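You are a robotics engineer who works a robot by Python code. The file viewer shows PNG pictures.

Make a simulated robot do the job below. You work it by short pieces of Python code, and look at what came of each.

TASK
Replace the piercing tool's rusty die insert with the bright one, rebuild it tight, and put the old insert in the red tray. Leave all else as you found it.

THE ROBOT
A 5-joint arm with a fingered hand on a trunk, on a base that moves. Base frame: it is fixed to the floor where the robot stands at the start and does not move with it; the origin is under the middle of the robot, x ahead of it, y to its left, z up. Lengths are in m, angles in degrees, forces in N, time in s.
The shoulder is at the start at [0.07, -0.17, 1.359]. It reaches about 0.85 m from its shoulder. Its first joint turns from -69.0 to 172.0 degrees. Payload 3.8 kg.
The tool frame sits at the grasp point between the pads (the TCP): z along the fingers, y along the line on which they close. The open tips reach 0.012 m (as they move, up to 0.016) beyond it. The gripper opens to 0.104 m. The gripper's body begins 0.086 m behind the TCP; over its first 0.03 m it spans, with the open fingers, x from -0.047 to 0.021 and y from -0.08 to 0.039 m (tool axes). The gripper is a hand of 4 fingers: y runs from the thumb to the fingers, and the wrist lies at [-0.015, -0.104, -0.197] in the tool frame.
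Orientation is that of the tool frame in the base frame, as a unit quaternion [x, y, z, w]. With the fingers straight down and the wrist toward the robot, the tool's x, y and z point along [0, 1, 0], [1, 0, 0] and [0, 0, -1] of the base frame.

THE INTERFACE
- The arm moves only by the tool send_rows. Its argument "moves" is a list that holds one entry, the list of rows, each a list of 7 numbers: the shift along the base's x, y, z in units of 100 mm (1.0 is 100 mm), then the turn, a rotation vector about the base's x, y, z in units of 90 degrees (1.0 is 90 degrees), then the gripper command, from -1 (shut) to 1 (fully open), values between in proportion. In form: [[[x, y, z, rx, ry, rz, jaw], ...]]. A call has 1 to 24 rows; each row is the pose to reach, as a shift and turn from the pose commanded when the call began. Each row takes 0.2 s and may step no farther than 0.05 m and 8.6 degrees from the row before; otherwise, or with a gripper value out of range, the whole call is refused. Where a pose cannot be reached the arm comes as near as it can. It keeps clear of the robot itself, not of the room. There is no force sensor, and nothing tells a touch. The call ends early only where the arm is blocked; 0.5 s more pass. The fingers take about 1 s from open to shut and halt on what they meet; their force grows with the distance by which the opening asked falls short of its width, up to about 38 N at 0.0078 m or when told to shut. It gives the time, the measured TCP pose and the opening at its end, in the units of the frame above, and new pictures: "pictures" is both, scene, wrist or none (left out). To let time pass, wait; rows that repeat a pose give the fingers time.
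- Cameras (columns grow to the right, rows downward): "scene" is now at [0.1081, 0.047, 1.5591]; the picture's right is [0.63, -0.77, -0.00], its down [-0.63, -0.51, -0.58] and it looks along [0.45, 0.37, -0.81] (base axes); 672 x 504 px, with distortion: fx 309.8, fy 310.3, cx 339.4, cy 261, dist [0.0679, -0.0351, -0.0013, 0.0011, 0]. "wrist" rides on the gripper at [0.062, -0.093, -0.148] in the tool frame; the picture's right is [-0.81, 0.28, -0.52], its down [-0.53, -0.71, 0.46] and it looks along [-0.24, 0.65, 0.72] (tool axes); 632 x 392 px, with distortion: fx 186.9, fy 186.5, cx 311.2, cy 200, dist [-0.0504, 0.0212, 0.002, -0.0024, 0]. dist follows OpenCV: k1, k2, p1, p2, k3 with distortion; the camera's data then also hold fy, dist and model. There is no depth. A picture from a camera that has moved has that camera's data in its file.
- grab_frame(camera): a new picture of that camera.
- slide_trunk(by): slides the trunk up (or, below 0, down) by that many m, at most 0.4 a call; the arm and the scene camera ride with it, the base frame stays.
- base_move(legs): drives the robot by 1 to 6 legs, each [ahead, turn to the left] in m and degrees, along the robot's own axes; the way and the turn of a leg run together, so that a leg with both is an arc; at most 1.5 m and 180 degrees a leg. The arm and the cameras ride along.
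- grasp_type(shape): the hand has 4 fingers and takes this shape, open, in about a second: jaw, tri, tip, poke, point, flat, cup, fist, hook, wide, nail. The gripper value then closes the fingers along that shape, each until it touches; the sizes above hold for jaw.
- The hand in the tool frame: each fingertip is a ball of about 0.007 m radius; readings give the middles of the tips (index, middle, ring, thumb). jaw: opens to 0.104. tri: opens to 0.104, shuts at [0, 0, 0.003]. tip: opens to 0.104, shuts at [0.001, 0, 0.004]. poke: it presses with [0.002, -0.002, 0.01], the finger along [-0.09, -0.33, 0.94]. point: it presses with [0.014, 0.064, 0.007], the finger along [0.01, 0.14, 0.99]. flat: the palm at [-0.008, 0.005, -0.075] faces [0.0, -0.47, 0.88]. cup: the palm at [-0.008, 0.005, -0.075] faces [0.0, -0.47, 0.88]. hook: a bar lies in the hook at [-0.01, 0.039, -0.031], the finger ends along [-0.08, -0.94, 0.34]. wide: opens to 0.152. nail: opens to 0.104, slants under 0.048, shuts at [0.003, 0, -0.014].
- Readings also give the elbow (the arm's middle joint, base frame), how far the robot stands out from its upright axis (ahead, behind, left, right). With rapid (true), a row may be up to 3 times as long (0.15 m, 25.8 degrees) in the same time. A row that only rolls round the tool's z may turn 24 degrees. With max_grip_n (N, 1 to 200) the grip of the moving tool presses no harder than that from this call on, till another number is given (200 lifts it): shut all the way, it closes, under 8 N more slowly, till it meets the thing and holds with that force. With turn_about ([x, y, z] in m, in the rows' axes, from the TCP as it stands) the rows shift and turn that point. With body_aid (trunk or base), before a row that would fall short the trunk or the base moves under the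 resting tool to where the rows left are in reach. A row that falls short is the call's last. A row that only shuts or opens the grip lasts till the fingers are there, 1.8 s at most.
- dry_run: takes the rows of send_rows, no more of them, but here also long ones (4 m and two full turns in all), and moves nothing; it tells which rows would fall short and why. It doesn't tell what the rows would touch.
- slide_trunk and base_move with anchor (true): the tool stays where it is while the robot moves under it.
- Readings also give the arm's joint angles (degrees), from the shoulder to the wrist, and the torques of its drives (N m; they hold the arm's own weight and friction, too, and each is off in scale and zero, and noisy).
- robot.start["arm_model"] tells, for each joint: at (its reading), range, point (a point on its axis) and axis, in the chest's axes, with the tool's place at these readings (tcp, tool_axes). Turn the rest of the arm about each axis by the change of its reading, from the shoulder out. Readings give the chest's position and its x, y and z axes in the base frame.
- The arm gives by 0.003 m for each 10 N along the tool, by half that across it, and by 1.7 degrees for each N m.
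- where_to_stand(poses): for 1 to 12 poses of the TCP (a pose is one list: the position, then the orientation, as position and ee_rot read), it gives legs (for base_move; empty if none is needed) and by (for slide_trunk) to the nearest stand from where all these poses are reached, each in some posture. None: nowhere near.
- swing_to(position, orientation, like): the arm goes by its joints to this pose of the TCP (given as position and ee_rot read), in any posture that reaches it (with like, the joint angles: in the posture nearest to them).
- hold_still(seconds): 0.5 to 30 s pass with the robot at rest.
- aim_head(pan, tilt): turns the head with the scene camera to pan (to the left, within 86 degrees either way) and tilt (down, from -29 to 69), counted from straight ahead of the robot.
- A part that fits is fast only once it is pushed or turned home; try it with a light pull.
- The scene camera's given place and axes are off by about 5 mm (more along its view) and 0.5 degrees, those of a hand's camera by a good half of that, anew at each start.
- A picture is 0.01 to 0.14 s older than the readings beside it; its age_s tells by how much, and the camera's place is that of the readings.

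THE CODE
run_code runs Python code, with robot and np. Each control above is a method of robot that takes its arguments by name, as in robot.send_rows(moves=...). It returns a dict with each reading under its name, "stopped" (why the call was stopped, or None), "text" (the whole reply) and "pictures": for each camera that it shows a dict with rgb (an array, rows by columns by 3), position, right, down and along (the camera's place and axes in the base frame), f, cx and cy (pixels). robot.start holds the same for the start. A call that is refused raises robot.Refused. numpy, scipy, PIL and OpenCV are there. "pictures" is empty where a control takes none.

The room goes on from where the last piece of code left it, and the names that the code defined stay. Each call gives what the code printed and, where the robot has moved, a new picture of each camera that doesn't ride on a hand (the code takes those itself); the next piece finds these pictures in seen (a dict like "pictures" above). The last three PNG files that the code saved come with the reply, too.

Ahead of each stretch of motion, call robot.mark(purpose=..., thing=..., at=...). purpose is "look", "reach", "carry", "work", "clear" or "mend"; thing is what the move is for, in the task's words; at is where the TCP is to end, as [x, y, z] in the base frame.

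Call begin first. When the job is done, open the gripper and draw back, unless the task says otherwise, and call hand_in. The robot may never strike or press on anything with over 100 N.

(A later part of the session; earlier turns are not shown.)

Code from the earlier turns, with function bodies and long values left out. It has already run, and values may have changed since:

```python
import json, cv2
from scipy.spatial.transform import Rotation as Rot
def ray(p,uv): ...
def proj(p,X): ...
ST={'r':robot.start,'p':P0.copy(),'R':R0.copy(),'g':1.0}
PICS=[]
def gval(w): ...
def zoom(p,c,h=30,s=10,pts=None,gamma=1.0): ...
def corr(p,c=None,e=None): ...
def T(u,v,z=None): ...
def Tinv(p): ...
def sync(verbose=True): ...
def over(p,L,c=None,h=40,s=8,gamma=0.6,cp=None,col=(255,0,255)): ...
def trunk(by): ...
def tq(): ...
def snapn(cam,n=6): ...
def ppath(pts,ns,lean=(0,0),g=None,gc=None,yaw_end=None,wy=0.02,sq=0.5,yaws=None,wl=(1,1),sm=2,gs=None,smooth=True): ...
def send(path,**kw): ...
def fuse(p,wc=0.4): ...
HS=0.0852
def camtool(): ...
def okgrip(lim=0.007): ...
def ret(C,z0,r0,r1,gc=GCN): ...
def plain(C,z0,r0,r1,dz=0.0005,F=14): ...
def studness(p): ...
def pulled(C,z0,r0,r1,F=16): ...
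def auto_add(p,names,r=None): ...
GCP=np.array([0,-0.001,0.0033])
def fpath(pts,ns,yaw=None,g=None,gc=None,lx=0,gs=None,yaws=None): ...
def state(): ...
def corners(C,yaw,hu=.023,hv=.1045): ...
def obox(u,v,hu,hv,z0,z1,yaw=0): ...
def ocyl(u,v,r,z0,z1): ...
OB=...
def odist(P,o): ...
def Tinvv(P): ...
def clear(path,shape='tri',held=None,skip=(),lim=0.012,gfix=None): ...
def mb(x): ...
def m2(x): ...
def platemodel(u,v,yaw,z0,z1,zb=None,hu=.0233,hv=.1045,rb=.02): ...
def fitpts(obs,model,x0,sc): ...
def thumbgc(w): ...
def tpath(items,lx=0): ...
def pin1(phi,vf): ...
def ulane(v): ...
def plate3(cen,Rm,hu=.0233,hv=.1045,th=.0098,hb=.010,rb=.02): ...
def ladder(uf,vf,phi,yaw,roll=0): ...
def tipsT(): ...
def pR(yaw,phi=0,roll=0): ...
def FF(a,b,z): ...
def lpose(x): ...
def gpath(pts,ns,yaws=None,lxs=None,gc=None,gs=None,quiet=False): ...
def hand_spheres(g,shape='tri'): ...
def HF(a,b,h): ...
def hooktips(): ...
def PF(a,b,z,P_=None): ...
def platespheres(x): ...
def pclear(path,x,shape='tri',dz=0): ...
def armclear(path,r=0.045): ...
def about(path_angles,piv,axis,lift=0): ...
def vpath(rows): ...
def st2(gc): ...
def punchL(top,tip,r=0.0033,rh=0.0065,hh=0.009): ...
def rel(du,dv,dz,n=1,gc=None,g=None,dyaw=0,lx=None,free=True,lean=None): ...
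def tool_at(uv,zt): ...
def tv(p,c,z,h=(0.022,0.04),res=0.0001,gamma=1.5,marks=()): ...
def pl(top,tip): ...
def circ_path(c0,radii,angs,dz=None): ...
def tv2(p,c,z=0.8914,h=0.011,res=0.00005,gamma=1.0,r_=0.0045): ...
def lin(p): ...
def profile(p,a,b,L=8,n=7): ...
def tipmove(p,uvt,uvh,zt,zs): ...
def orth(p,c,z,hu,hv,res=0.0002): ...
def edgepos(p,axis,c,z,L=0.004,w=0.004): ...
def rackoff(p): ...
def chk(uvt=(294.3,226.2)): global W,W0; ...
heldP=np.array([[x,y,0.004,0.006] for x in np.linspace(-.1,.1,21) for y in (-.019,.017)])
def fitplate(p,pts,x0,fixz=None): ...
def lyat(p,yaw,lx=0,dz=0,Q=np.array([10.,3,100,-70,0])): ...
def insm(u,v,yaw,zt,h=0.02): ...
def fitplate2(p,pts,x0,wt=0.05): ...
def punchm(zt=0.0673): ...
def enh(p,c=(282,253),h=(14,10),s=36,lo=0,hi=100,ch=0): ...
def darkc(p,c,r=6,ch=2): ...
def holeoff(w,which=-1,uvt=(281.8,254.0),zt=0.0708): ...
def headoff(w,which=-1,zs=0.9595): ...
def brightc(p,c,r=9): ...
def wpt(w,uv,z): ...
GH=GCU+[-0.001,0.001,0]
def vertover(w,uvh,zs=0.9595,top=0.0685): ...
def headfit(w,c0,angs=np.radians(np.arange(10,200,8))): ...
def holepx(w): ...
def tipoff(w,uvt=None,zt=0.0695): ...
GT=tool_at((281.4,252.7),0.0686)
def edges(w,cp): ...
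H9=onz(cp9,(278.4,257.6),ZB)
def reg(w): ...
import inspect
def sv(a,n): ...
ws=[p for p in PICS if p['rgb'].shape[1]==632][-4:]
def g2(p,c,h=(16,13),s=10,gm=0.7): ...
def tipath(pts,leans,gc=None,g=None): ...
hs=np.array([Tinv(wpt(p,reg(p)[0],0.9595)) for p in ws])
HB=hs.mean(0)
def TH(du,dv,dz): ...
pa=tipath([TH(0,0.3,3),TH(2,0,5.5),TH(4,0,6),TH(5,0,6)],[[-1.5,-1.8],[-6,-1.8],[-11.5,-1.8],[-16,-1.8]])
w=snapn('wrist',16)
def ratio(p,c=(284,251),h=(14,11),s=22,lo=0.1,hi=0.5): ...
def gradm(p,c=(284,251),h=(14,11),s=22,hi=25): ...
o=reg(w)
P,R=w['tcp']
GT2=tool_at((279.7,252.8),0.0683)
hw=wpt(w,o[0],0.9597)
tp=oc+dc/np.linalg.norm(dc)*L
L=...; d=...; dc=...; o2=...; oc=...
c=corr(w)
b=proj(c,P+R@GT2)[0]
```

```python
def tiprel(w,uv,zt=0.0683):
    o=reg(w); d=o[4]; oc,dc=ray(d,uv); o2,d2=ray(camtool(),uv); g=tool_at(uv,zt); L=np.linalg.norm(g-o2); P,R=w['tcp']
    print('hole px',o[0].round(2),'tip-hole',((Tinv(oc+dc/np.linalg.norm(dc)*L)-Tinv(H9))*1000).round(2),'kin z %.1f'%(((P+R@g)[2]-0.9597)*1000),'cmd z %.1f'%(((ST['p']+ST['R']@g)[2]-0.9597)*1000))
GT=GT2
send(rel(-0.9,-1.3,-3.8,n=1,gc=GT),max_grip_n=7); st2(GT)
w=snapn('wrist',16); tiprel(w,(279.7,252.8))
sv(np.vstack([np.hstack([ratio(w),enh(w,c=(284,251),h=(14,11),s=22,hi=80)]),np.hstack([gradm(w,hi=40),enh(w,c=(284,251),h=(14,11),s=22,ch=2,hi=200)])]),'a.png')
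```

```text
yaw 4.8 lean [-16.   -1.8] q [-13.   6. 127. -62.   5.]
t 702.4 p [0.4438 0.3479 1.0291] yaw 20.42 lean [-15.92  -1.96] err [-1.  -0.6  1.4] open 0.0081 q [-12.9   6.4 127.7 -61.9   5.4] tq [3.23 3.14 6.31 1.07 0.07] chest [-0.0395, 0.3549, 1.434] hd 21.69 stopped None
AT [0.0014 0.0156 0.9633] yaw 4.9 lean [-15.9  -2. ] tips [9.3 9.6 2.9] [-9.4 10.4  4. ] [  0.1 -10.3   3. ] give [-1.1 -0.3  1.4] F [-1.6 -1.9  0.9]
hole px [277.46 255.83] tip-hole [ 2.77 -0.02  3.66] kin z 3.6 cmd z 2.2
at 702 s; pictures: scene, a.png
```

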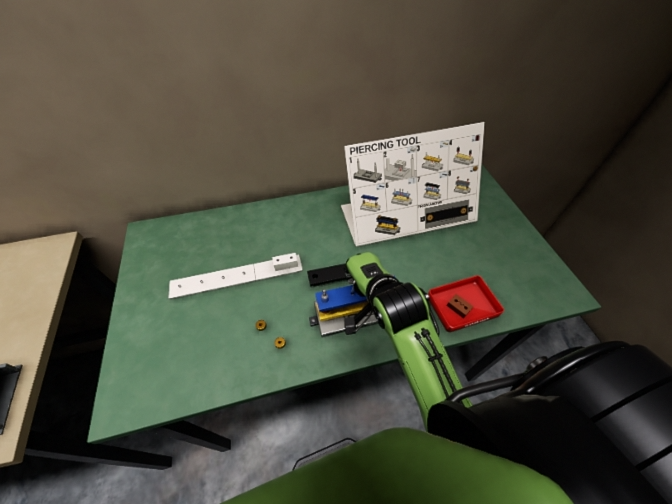

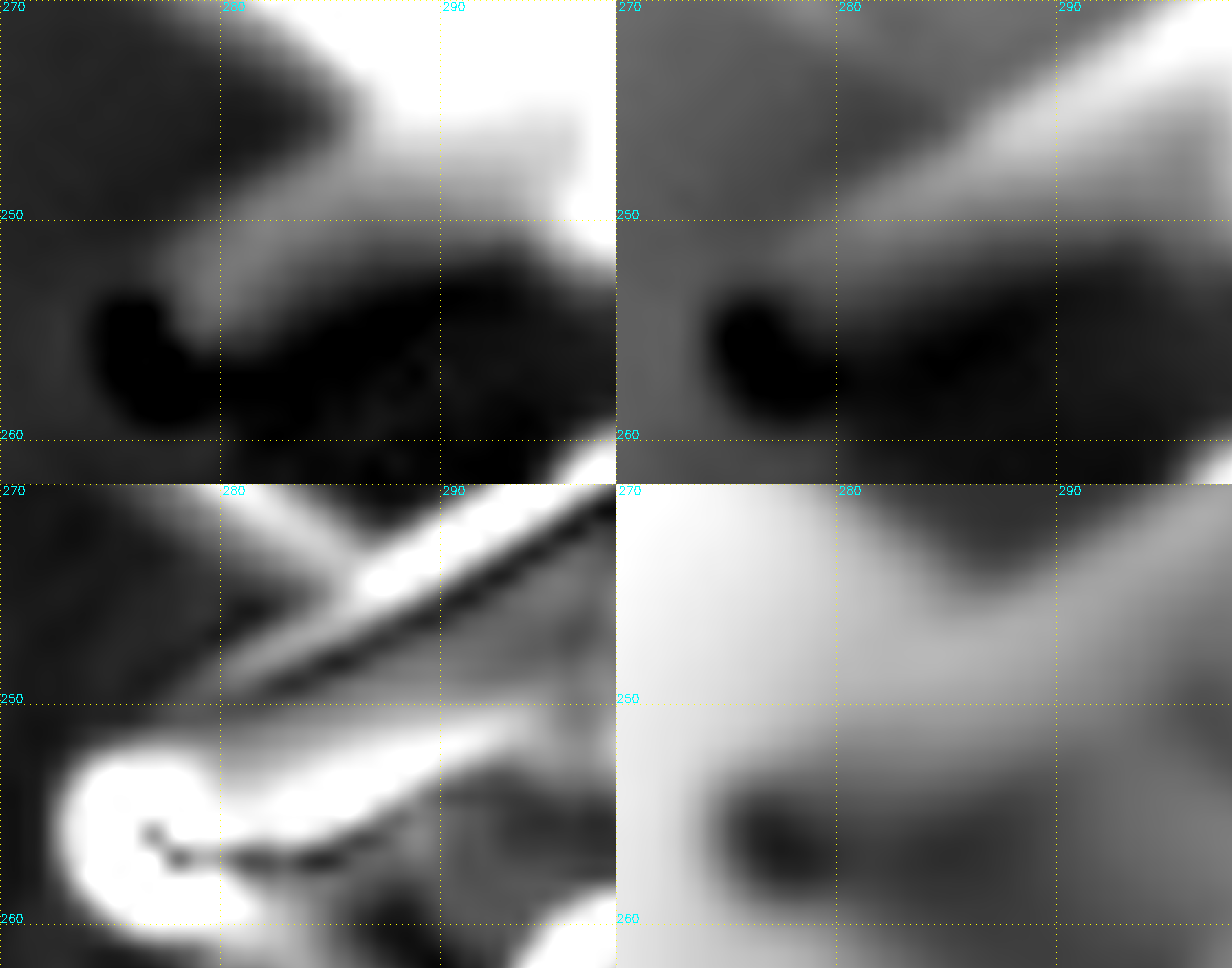

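```python
send(rel(-4.8,0.4,-6.6,n=3,gc=GT),max_grip_n=7); st2(GT)
w=snapn('wrist',16); tiprel(w,(279.8,253.0))
sv(np.vstack([np.hstack([ratio(w),enh(w,c=(284,251),h=(14,11),s=22,hi=80)]),np.hstack([gradm(w,hi=40),enh(w,c=(284,251),h=(14,11),s=22,ch=2,hi=200)])]),'a.png')
```

```text
yaw 5.0 lean [-16.   -1.8] q [-14.   6. 127. -60.   5.]
t 703.4 p [0.4403 0.3482 1.0226] yaw 20.68 lean [-16.01  -1.93] err [0.2 0.6 1.5] open 0.0082 q [-14.1   6.2 127.2 -60.1   5.3] tq [2.38 2.53 6.88 0.95 0.1 ] chest [-0.0396, 0.355, 1.434] hd 21.69 stopped None
AT [-0.0018  0.017   0.9568] yaw 5.2 lean [-16.   -1.9] tips [8.6 9.2 3.6] [-8.1  9.8  3. ] [  0.4 -10.6   2.5] give [0.4 0.6 1.5] F [-5.2 -1.5  2.8]
hole px [281.77 250.92] tip-hole [-1.57  0.27 -3.35] kin z -2.9 cmd z -4.5
at 703 s; pictures: scene, a.png
```

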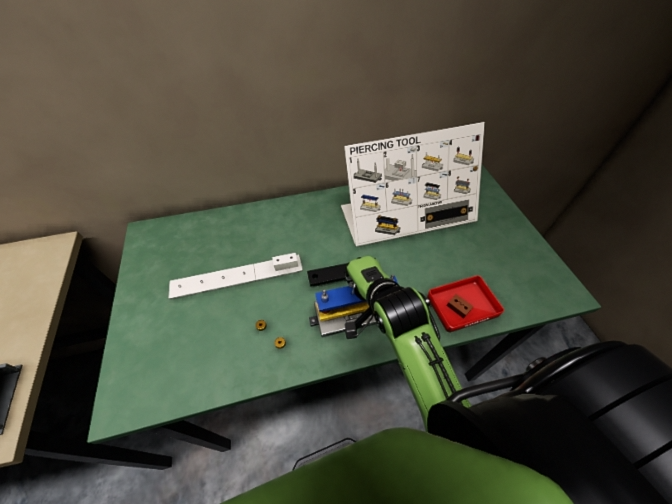

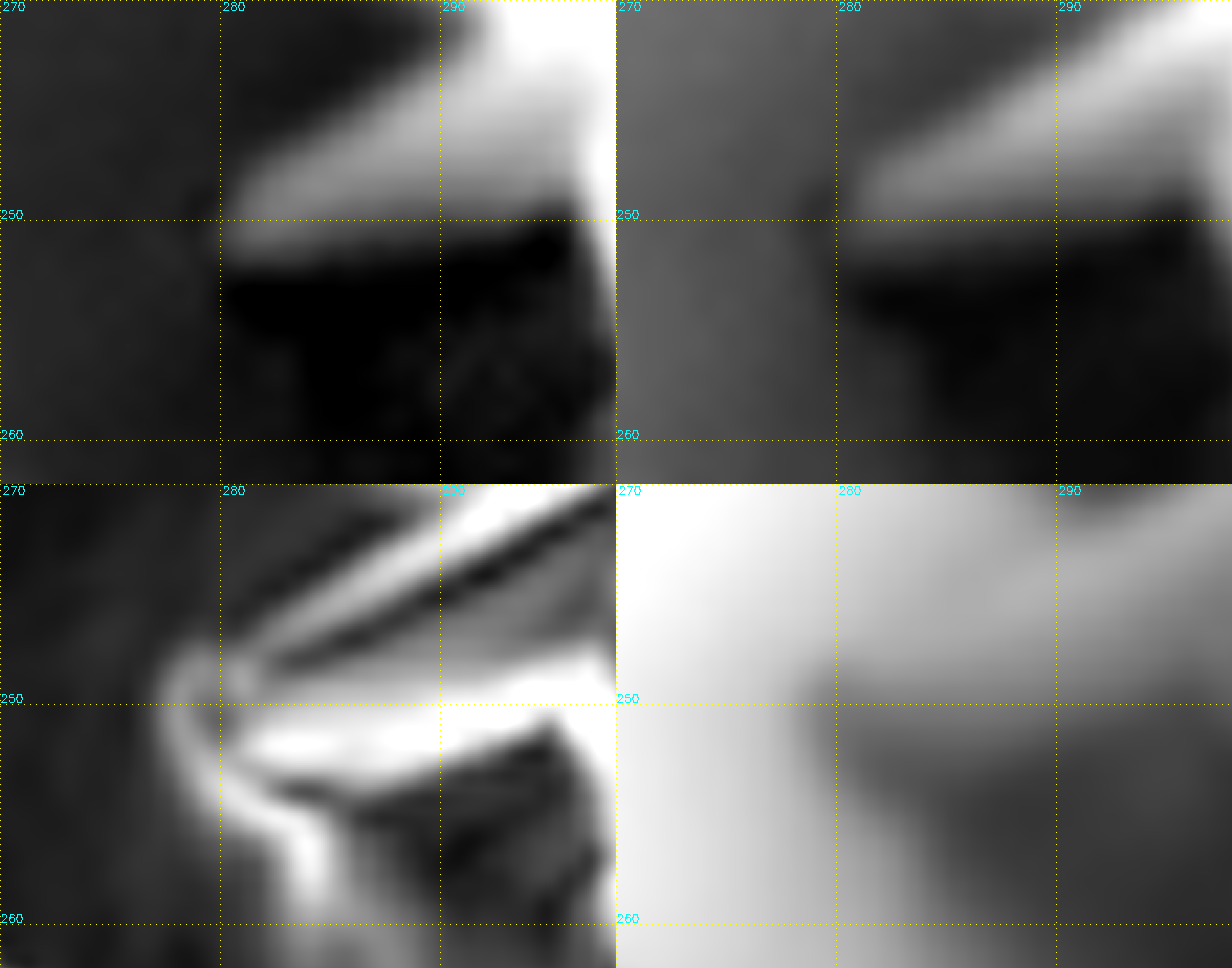

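```python
wa=[p for p in PICS if p['rgb'].shape[1]==632]
sv(np.hstack([zoom(wa[-2],(300,240),(28,24),11,gamma=0.7),zoom(wa[-1],(300,240),(28,24),11,gamma=0.7)]),'a.png')
```

```text
at 703 s; pictures: a.png
```

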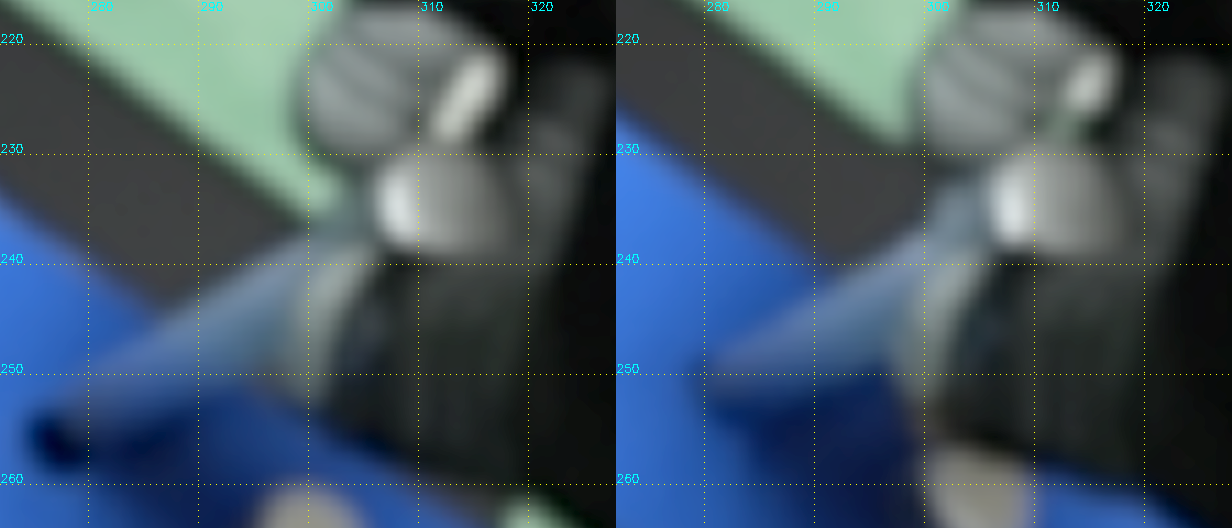

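```python
robot.mark(purpose="carry",thing="punch",at=[float(x) for x in T(-0.0003,0.0152,1.012)])
h0=Tinv(ST['p']+ST['R']@GH); print('head now',h0.round(4))
th=np.radians([10.3,5.8,2.0,0,0]); dep=np.array([4.6,5.6,8.0,13,20])
pts=[T(-0.0003-(0.065-d/1e3)*np.sin(t),0.0150+(h0[1]-0.0150)*t/np.radians(15),0.9597+(0.065-d/1e3)*np.cos(t)) for t,d in zip(th,dep)]
pa=tipath(pts,[[-11.4,-1.9],[-6.9,-2.0],[-3.1,-2.1],[-1.2,-2.1],[-1.2,-2.1]],gc=GH)
send(pa[:4],max_grip_n=7); st2(GH)
w=snapn('wrist',6); sv(zoom(w,(300,245),(50,40),9,gamma=0.8),'a.png')
```

```text
head now [-0.0176  0.0129  1.0183]
tip [-0.0111  0.0136  1.0191] yaw 4.3 lean [-11.4  -1.9] head tilt uv [-9.2 -2.5] q [-10.   6. 126. -68.   5.]
tip [-0.0063  0.0142  1.0188] yaw 3.8 lean [-6.9 -2. ] head tilt uv [-4.7 -2.1] q [ -6.   5. 125. -75.   4.]
tip [-0.0023  0.0147  1.0167] yaw 3.5 lean [-3.1 -2.1] head tilt uv [-0.9 -1.7] q [ -3.   5. 123. -80.   4.]
tip [-0.0003  0.015   1.0117] yaw 3.3 lean [-1.2 -2.1] head tilt uv [ 0.9 -1.6] q [ -1.   4. 121. -82.   4.]
tip [-0.0003  0.015   1.0047] yaw 3.4 lean [-1.2 -2.1] head tilt uv [ 0.9 -1.6] q [ -2.   4. 120. -80.   4.]
t 704.7 p [0.4565 0.3551 1.0156] yaw 18.99 lean [-1.28 -2.18] err [-0.5  0.6  0.5] open 0.0082 q [ -1.4   4.4 121.2 -81.6   3.6] tq [5.53 2.6  6.59 0.85 0.09] chest [-0.0394, 0.3552, 1.434] hd 21.69 stopped None
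AT [-0.0006  0.0157  1.0122] yaw 3.5 lean [-1.3 -2.2] tips [8.6 9.2 3.6] [-8.1  9.8  3. ] [  0.4 -10.6   2.5] give [-0.3  0.7  0.5] F [-0.9 -0.7  1.4]
at 705 s; pictures: scene, a.png
```

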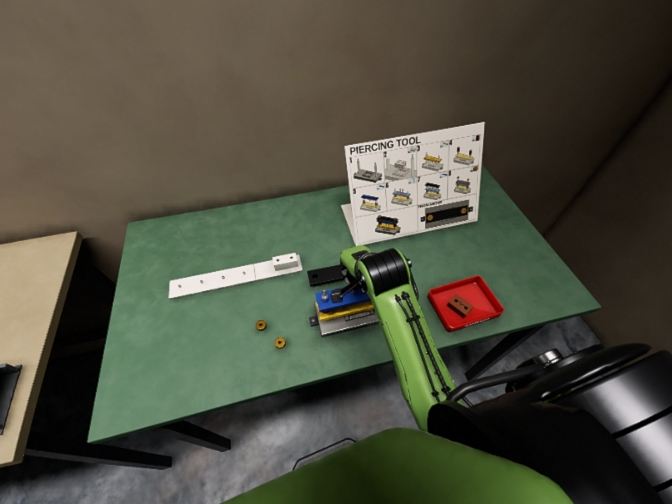

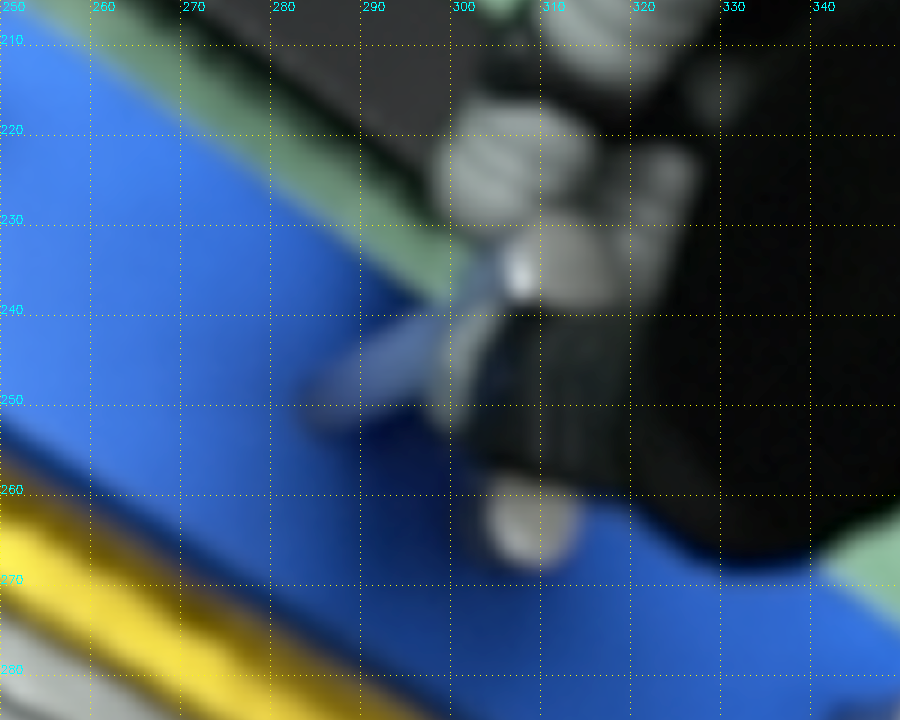

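```python
robot.mark(purpose="carry",thing="punch",at=[float(x) for x in T(-0.0003,0.0152,0.972)])
trunk(-0.036); sync(); st2(GH)
w=snapn('wrist',6); sv(zoom(w,(295,250),(50,40),9,gamma=0.8),'a.png'); print(reg(w)[:4])
```

```text
t 705.7 p [0.4572 0.3532 0.9815] yaw 18.99 lean [-1.34 -2.28] err [ 0.2 -1.3  2.4] open 0.0082 q [ -1.3   4.5 121.3 -81.7   3.7] tq [5.74 2.71 6.   0.8  0.03] chest [-0.042, 0.3544, 1.3986] hd 21.69 stopped None
sync shift [-0.6 -0.2  0. ] spread [0.4 0.6 0.5] meas-cmd [ 0.8 -1.2  2.4] rot [-0.12 -0.19  0.2 ]
AT [-0.0004  0.0136  0.9781] yaw 3.5 lean [-1.3 -2.3] tips [8.6 9.2 3.6] [-8.1  9.8  3. ] [  0.4 -10.6   2.5] give [ 0.4 -1.3  2.4] F [ 0.3 -1.1 -0.1]
(array([300.3437, 241.3888]), np.float64(-0.06480389326186176), np.int64(93), np.float64(0.22945568409993414))
at 706 s; pictures: scene, a.png
```

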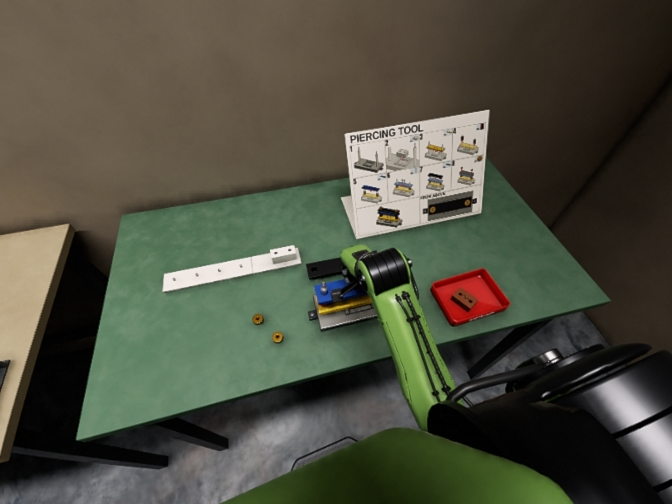

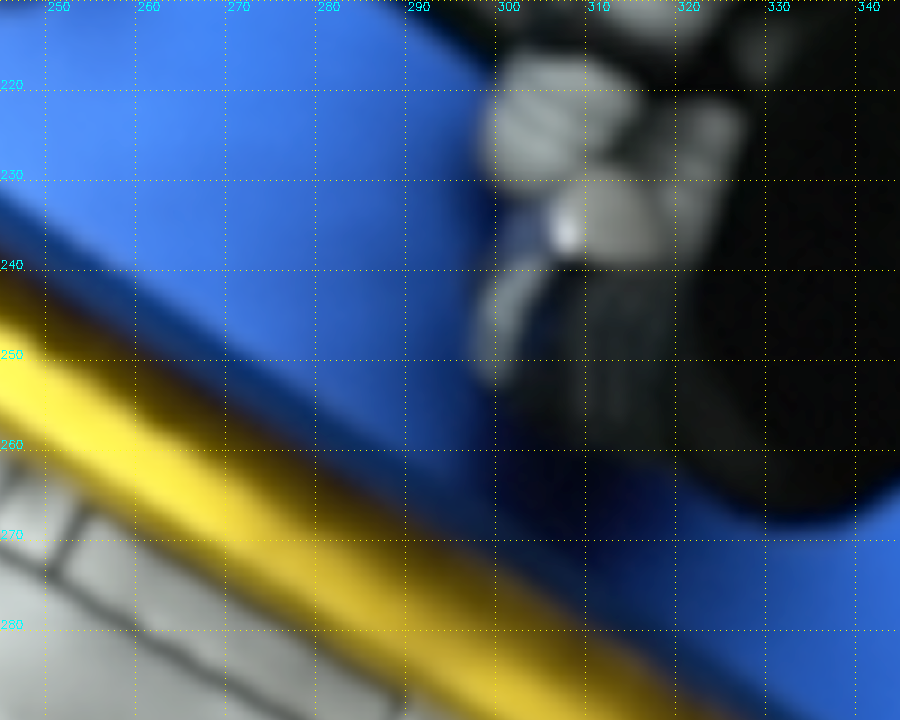

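```python
trunk(-0.009); sync(); st2(GH)
```

```text
t 706.5 p [0.4579 0.3545 0.9707] yaw 18.99 lean [-1.37 -2.12] err [1.5 0.1 0.6] open 0.0082 q [ -1.3   4.5 121.2 -81.6   3.6] tq [5.87 2.96 5.83 0.87 0.13] chest [-0.0411, 0.3547, 1.3915] hd 21.69 stopped None
sync shift [0. 0. 0.] spread [0.4 0.6 0.5] meas-cmd [1.5 0.1 0.6] rot [ 0.04 -0.17  0.2 ]
AT [0.0006 0.0147 0.9673] yaw 3.5 lean [-1.4 -2.1] tips [8.6 9.2 3.6] [-8.1  9.8  3. ] [  0.4 -10.6   2.5] give [ 1.5 -0.3  0.6] F [ 0.9 -0.4 -0.8]
at 706 s; pictures: scene
```

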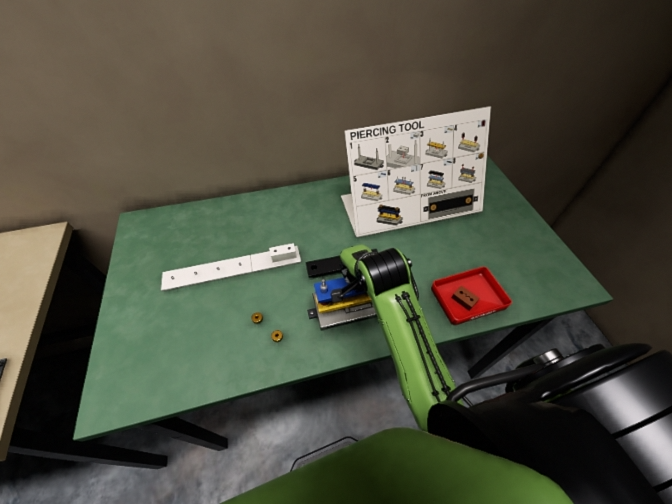

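```python
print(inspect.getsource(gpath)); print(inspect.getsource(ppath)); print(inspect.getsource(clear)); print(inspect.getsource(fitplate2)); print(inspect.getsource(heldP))
g26=gval(0.026)
robot.mark(purpose="clear",thing="punch",at=[float(x) for x in T(0.0,0.015,1.0)])
pa=[(ST['p'],ST['R'],g26)]+[(p,R,g26) for p,R,g in rel(0,0,30,n=2,gc=GH)]
send(pa); st2(GH)
w=snapn('wrist',6); sv(zoom(w,(300,250),(70,50),7,gamma=0.8,pts=proj(corr(w),[T(-0.0003,0.0152,0.9685),T(-0.0005,-0.0148,0.9685)])),'a.png')
```

```text
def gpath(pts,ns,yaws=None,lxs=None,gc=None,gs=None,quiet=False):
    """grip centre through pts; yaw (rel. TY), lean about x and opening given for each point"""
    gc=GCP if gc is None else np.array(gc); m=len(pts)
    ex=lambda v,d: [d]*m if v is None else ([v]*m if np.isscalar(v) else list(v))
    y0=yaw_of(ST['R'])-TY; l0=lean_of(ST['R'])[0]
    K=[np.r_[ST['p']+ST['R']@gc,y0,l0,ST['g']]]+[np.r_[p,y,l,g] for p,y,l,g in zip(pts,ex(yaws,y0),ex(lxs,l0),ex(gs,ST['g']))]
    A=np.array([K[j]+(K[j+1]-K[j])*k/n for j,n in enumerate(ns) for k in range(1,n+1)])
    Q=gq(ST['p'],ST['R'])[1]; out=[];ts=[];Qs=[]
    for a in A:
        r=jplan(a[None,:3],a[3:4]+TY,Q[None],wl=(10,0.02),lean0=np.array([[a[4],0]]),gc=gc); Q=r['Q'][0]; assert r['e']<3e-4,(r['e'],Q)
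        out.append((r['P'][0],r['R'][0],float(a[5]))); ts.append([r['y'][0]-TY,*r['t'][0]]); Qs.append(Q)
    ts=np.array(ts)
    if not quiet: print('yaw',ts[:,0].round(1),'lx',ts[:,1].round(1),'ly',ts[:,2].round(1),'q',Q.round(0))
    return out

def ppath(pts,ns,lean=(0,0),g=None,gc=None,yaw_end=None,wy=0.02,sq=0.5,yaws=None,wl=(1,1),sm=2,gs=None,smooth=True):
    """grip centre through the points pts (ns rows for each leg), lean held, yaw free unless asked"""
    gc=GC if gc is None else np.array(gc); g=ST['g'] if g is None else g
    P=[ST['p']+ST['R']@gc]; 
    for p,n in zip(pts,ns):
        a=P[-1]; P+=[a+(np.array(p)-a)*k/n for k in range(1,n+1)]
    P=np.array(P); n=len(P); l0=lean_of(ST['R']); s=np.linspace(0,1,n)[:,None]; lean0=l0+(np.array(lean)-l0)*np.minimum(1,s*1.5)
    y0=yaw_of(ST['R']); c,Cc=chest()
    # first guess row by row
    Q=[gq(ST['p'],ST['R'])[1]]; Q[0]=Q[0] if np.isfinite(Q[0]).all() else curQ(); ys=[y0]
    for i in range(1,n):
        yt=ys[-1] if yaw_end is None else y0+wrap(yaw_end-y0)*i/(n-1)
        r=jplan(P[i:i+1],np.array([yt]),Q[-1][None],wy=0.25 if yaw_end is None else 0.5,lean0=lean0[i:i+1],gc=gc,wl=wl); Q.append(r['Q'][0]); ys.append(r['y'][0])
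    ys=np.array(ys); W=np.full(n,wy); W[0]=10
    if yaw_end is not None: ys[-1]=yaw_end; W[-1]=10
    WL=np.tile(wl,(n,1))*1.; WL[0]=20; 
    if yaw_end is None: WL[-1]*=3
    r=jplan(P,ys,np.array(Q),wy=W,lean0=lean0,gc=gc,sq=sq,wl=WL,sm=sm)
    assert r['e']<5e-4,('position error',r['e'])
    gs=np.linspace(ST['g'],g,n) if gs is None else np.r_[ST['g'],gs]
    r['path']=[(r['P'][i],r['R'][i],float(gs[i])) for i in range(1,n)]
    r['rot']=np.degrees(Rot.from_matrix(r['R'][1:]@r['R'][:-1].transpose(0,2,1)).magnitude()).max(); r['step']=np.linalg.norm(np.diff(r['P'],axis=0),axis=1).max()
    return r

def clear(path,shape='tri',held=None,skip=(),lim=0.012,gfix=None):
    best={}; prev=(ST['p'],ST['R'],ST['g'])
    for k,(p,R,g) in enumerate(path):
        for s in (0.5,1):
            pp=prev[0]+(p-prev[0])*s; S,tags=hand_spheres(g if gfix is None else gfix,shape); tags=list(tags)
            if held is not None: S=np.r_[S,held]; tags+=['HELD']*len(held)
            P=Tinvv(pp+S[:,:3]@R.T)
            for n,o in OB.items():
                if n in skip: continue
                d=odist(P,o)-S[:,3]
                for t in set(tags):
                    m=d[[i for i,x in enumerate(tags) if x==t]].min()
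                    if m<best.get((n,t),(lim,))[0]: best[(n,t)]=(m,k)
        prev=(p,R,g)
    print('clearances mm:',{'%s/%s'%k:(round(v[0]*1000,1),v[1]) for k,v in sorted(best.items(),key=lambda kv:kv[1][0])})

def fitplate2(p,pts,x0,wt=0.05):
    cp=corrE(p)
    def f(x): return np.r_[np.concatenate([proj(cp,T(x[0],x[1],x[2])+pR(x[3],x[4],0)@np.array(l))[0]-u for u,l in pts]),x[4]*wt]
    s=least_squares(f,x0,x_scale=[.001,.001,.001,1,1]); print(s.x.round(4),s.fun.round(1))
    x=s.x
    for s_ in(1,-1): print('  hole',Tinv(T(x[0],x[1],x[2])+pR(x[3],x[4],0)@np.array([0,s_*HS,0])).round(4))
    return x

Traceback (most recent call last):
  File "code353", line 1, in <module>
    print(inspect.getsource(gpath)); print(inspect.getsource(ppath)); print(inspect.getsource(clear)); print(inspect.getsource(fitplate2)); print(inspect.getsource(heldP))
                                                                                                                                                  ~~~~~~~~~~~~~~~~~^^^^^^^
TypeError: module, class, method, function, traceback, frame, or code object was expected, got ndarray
at 706 s; pictures: none, as the robot has not moved
```

```python
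g26=gval(0.026)
robot.mark(purpose="clear",thing="punch",at=[float(x) for x in T(0.0,0.015,1.0)])
pa=[(ST['p'],ST['R'],g26)]+[(p,R,g26) for p,R,g in rel(0,0,30,n=2,gc=GH)]
send(pa); st2(GH)
w=snapn('wrist',6); sv(zoom(w,(300,250),(70,50),7,gamma=0.8,pts=proj(corr(w),[T(-0.0003,0.0152,0.9685),T(-0.0005,-0.0148,0.9685)])),'a.png')
```

```text
yaw 2.9 lean [-1.2 -2.1] q [  1.   5. 125. -88.   4.]
t 708.4 p [0.4558 0.3544 1.0003] yaw 18.67 lean [-1.54 -2.14] err [-0.6  0.   0.2] open 0.028 q [  0.9   4.5 125.2 -87.9   3.9] tq [6.75 1.8  5.51 0.7  0.07] chest [-0.0413, 0.3546, 1.3916] hd 21.69 stopped None
AT [-0.0015  0.0152  0.9969] yaw 3.2 lean [-1.5 -2.1] tips [ 9.  20.   3.2] [-8.4 20.1  3.6] [ -0.1 -21.4   3.7] give [-0.6  0.2  0.2] F [ 0.3  0.7 -1. ]
at 708 s; pictures: scene, a.png
```

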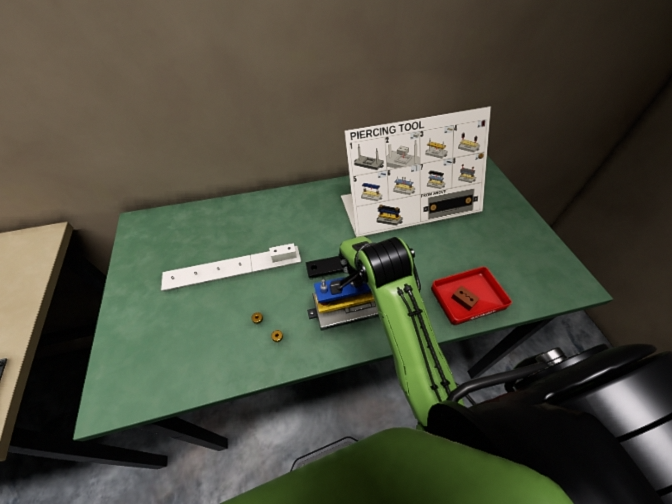

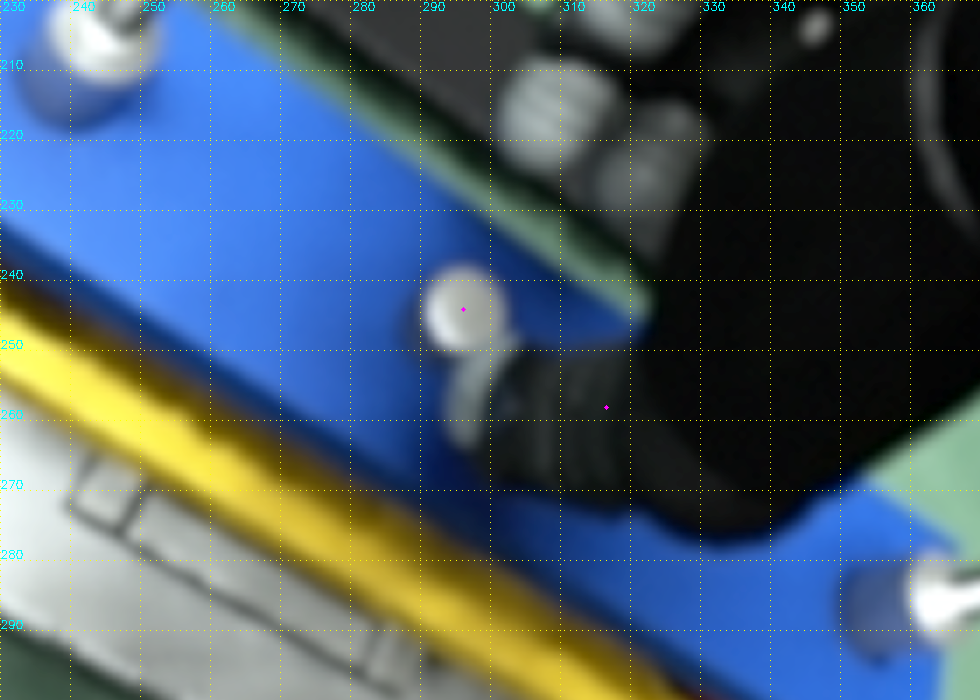

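```python
print(OB['black'], OB['hR'], OB['blue'], GCP, heldP.shape)
OB['hL']=tuple(OB['hR']) if isinstance(OB['hR'],tuple) else OB['hR']
print(OB.keys())
sv(zoom(w,(310,210),(140,95),4,gamma=0.7),'a.png')
s=snapn('scene',6); sv(zoom(s,(400,230),(110,130),4,gamma=0.8),'b.png')
```

```text
('b', 0.1275, 0.004, 0.025, 0.106, 0.85, 0.875, 0) ('c', -0.0005, -0.015, 0.0075, 0.9595, 0.969) ('b', 0, 0, 0.024, 0.1045, 0.945, 0.9595, 0) [ 0.     -0.001   0.0033] (42, 4)
dict_keys(['table', 'base', 'pilL', 'pilR', 'studL', 'studR', 'rack', 'strip', 'nut1', 'nut2', 'card', 'black', 'frame', 'trF', 'trB', 'trL', 'trR', 'new', 'yellow', 'sprR', 'sprL', 'blue', 'hR', 'hL'])
at 708 s; pictures: a.png, b.png
```

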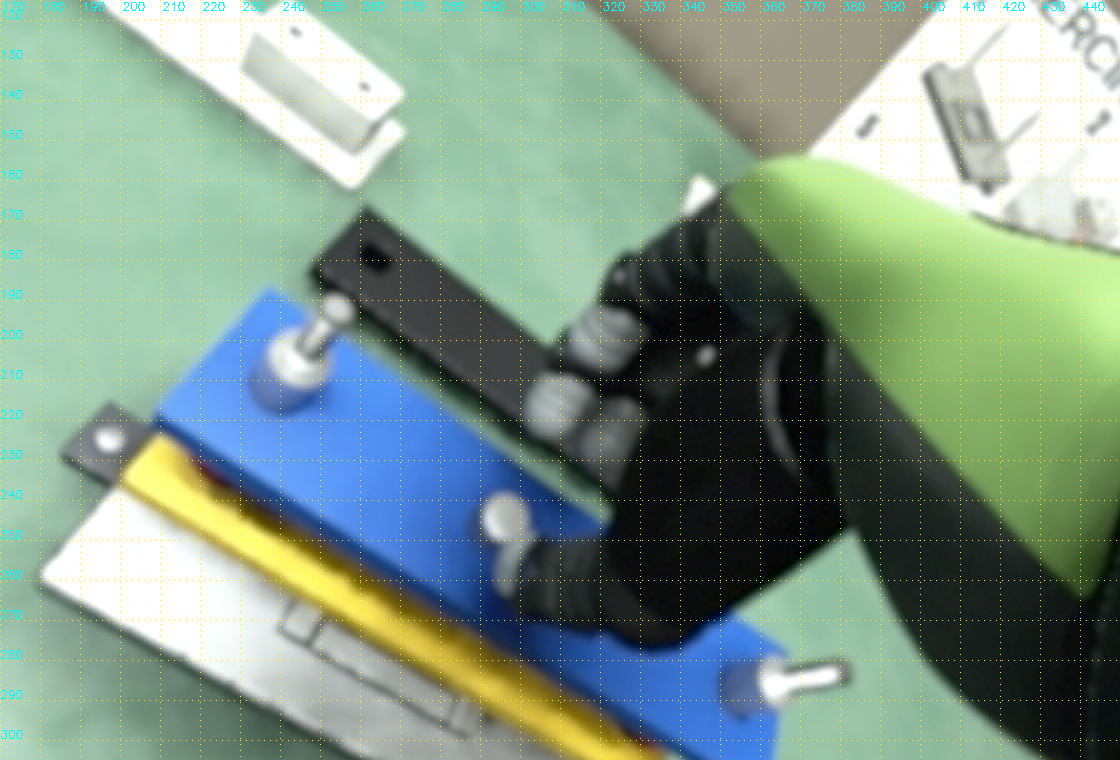

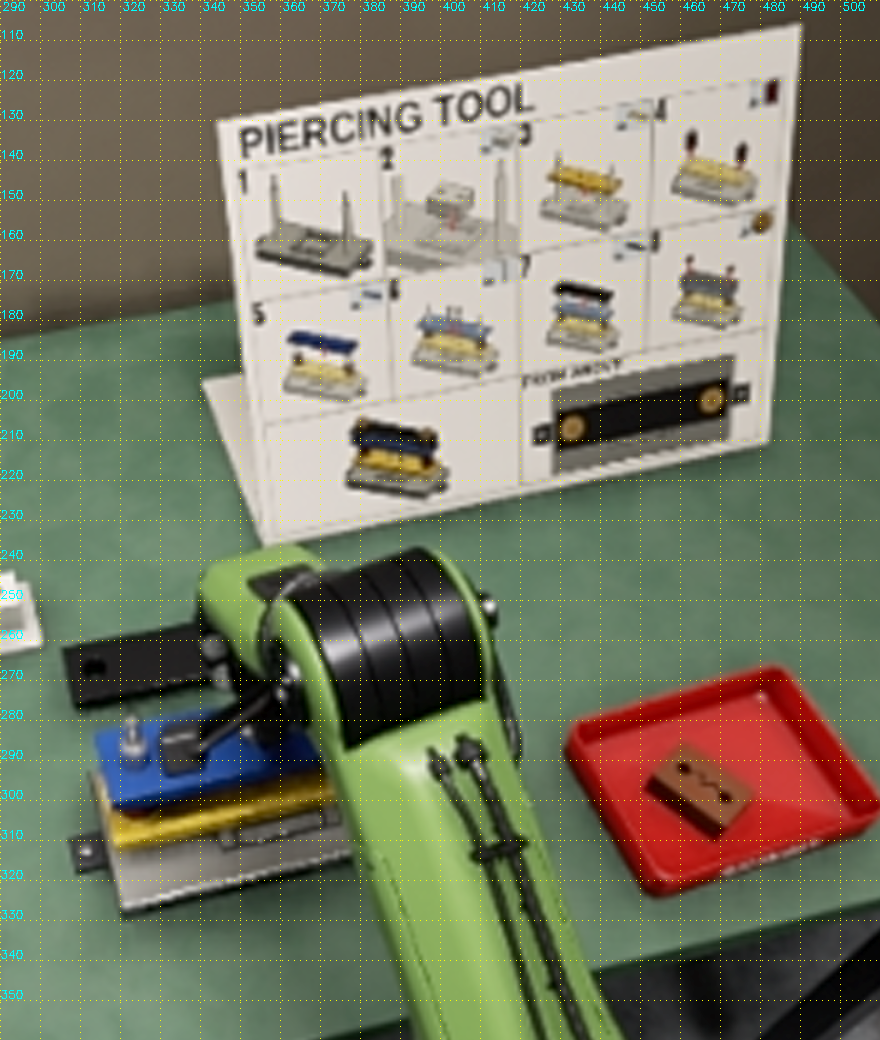

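```python
OB['hL']=('c',-0.0003,0.0152,0.0075,0.9595,0.969)
sv(over(w,platemodel(0.1275,0.004,-0.5,0.8635,0.874),c=(285,200),h=(50,40),s=10),'a.png')
g60=gval(0.060)
pa=gpath([T(0.06,0.011,1.0),T(0.11,0.006,0.96),T(0.130,0.004,0.905),T(0.130,0.004,0.868)],[2,2,2,2],yaws=[2,0.5,-0.5,-0.5],lxs=-1,gs=[gval(0.04),g60,g60,g60])
clear(pa,lim=0.03); armclear(pa)
```

```text
yaw [ 2.4  2.   1.2  0.5 -0.  -0.5 -0.5 -0.5] lx [-1.1 -1.  -1.  -1.  -1.  -1.  -1.  -1. ] ly [-2.5 -2.8 -2.6 -2.3 -1.8 -1.4 -1.2 -1. ] q [ 18.   5.  76. -56.   6.]
clearances mm: {'black/thumb': (np.float64(1.5), 7), 'table/thumb': (np.float64(7.2), 7), 'table/finger': (np.float64(7.3), 7), 'black/finger': (np.float64(8.4), 7), 'studL/camera': (np.float64(18.8), 7), 'hL/thumb': (np.float64(21.6), 0), 'blue/body': (np.float64(25.1), 7), 'pilL/camera': (np.float64(25.8), 7), 'blue/thumb': (np.float64(28.0), 2), 'hR/thumb': (np.float64(28.8), 0)}
forearm (np.float64(0.0525), 'studR', 7)
at 708 s; pictures: a.png
```

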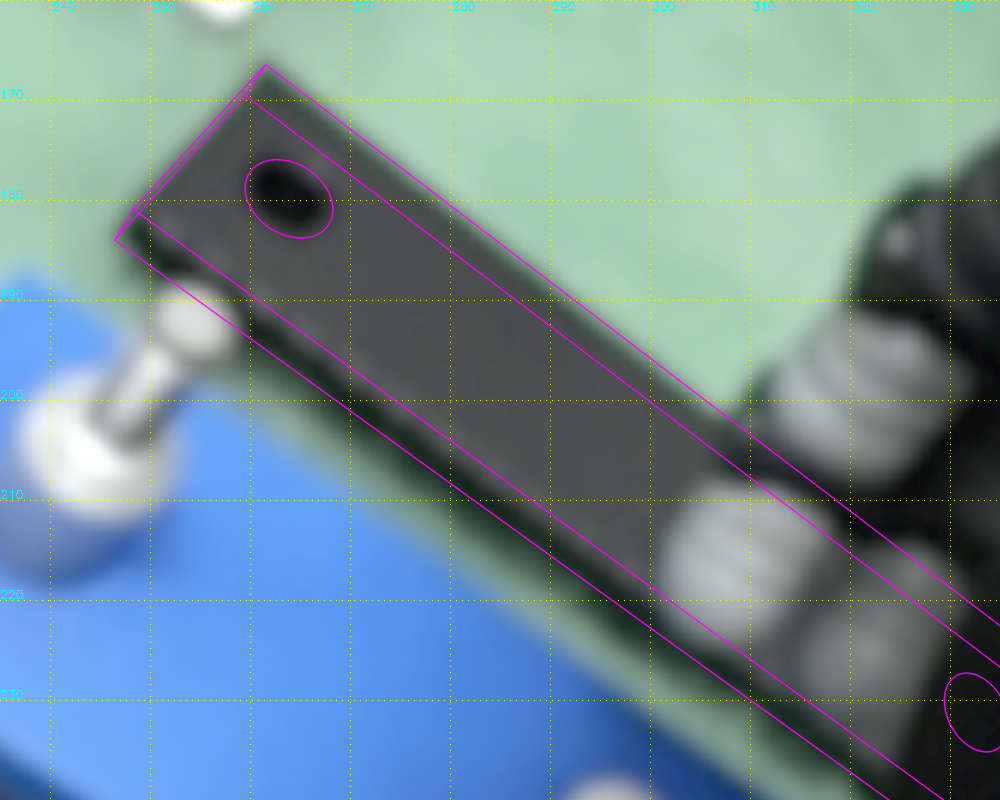

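```python
robot.mark(purpose="reach",thing="black top plate",at=[float(x) for x in T(0.130,0.004,0.871)])
pa=gpath([T(0.06,0.011,0.998),T(0.11,0.006,0.96),T(0.130,0.004,0.897)],[2,2,3],yaws=[2,0.5,-0.5],lxs=-1,gs=[gval(0.04),g60,g60])
send(pa); st2(GCP)
w=snapn('wrist',6)
sv(over(w,platemodel(0.1275,0.004,-0.5,0.8625,0.8745),c=(305,235),h=(120,85),s=5,gamma=0.55),'a.png')
```

```text
yaw [ 2.4  2.   1.2  0.5  0.2 -0.2 -0.5] lx [-1.1 -1.  -1.  -1.  -1.  -1.  -1. ] ly [-2.5 -2.8 -2.6 -2.3 -2.  -1.6 -1.3] q [ 18.   5.  82. -62.   6.]
t 710.3 p [0.5873 0.3793 0.8997] yaw 15.38 lean [-0.95 -1.44] err [-1.4  0.6 -0.6] open 0.0578 q [ 17.6   5.4  82.1 -62.2   5.9] tq [11.05  3.42  5.91  0.77  0.13] chest [-0.0411, 0.3547, 1.3917] hd 21.69 stopped None
AT [0.1288 0.005  0.8964] yaw -0.1 lean [-1.  -1.4] tips [ 8.8 37.   2.9] [-8.4 36.6  4.3] [  0.  -38.3   3.2] give [-1.2  1.  -0.6] F [ 1.1 -1.   3. ]
at 710 s; pictures: scene, a.png
```

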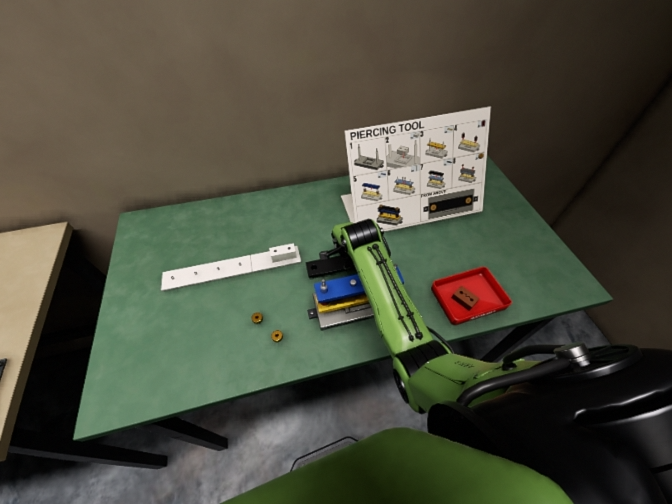

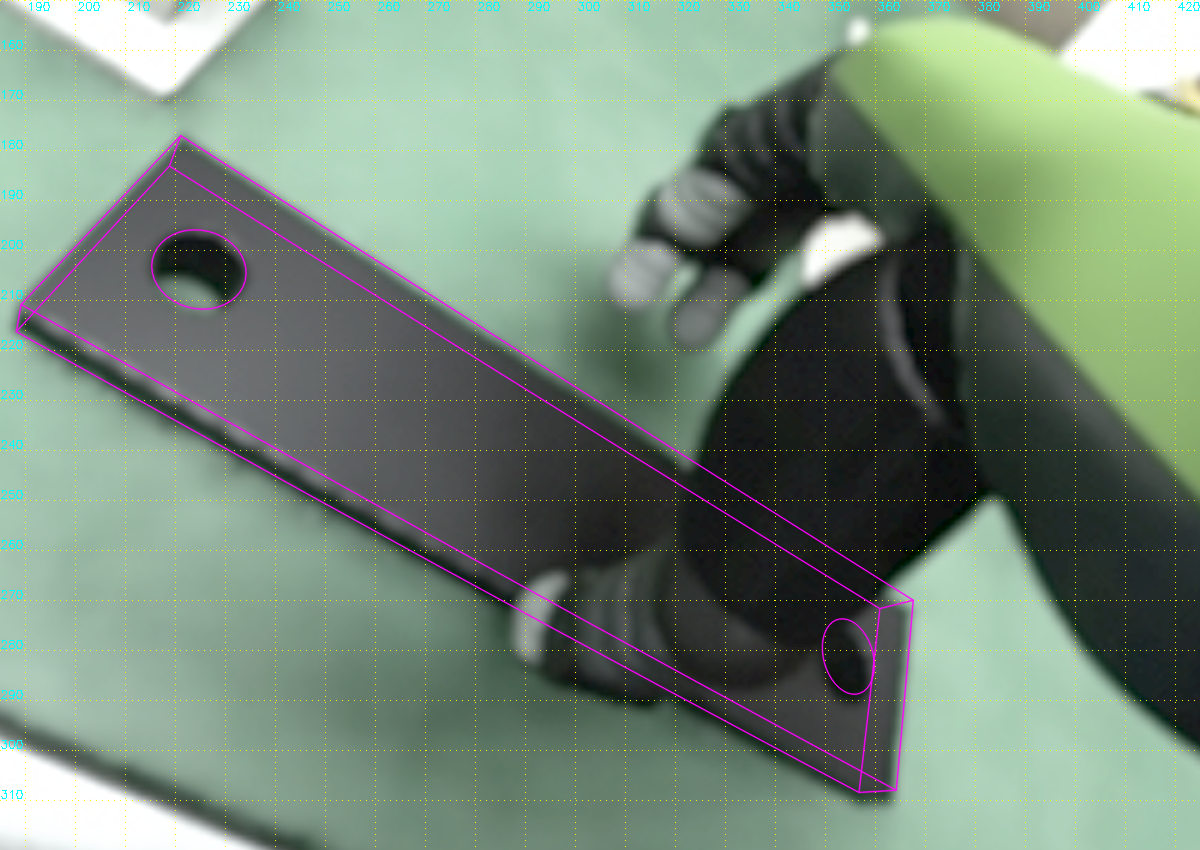

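```python
sv(np.hstack([zoom(w,(215,200),(32,30),9,gamma=0.55),zoom(w,(355,288),(24,30),9,gamma=0.45)]),'a.png')
x=fitplate2(w,[((225,204),(0,HS,0)),((354.3,281.8),(0,-HS,0)),((221.5,178),(.0235,.1045,0)),((189,211.5),(-.0235,.1045,0)),((364.5,310),(-.0235,-.1045,0)),((366.5,271.3),(.0235,-.1045,0))],[0.1275,0.004,0.8745,-0.5,0])
```

```text
[ 0.1268  0.0037  0.8737 -0.9285 -0.1398] [-0.1  0.3  0.   0.6 -0.1 -0.3  0.1 -0.  -0.8 -0.4  0.9 -0.2 -0. ]
  hole [0.1282 0.0889 0.8735]
  hole [ 0.1254 -0.0815  0.8739]
at 710 s; pictures: a.png
```

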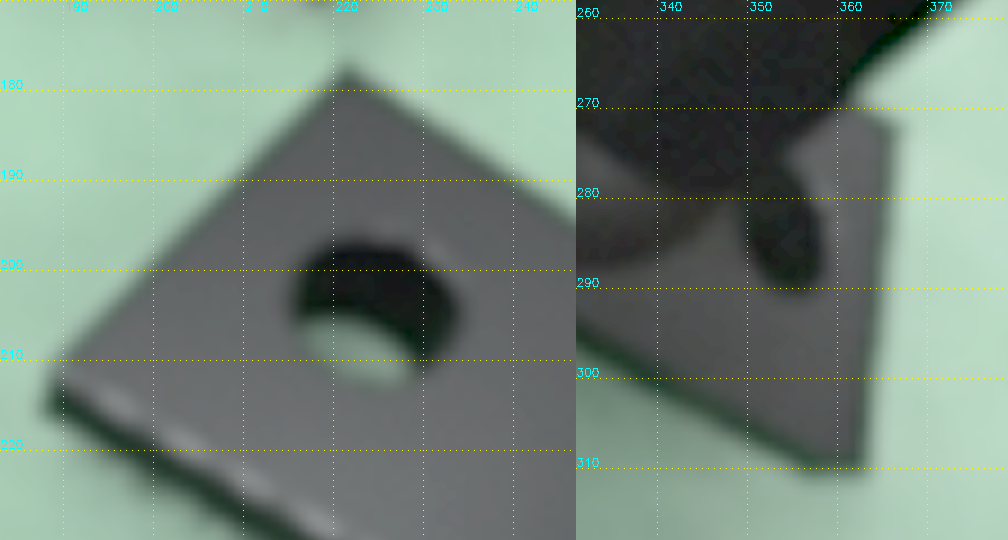

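```python
pa=gpath([T(0.1295,0.0029,0.8678)],[3],yaws=[-1.0],lxs=-1)
send(pa); st2(GCP); t0=tq()
send([(ST['p'],ST['R'],-1.)]*2,max_grip_n=20); st2(GCP)
w=snapn('wrist',4); sv(zoom(w,(305,235),(120,85),5,gamma=0.55),'a.png')
```

```text
yaw [-0.7 -0.8 -1. ] lx [-1. -1. -1.] ly [-1.1 -1.  -0.8] q [ 17.   5.  76. -56.   7.]
t 711.4 p [0.5876 0.3781 0.8701] yaw 14.96 lean [-0.95 -0.86] err [-0.9  0.6 -1. ] open 0.0578 q [ 17.4   5.2  76.5 -56.2   6.6] tq [10.47  2.91  6.53  0.76  0.11] chest [-0.0412, 0.3547, 1.3916] hd 21.69 stopped None
AT [0.1288 0.0038 0.8668] yaw -0.5 lean [-0.9 -0.9] tips [ 8.8 37.   2.9] [-8.4 36.6  4.3] [  0.  -38.3   3.2] give [-0.7  0.9 -1. ] F [-0.5 -0.8  4.5]
t 712.9 p [0.5857 0.3789 0.8704] yaw 14.96 lean [-0.95 -0.86] err [-2.8  1.4 -0.7] open 0.0405 q [ 17.3   5.2  76.7 -56.3   6.6] tq [11.8   2.46  6.61  0.83  0.09] chest [-0.0414, 0.3548, 1.3916] hd 21.69 stopped None
AT [0.1272 0.005  0.8671] yaw -0.5 lean [-0.9 -0.9] tips [ 8.  25.4  4.1] [-9.7 24.9  2.6] [ -0.8 -32.1   2.4] give [-2.3  2.1 -0.7] F [0.3 0.6 0.7]
at 713 s; pictures: scene, a.png
```

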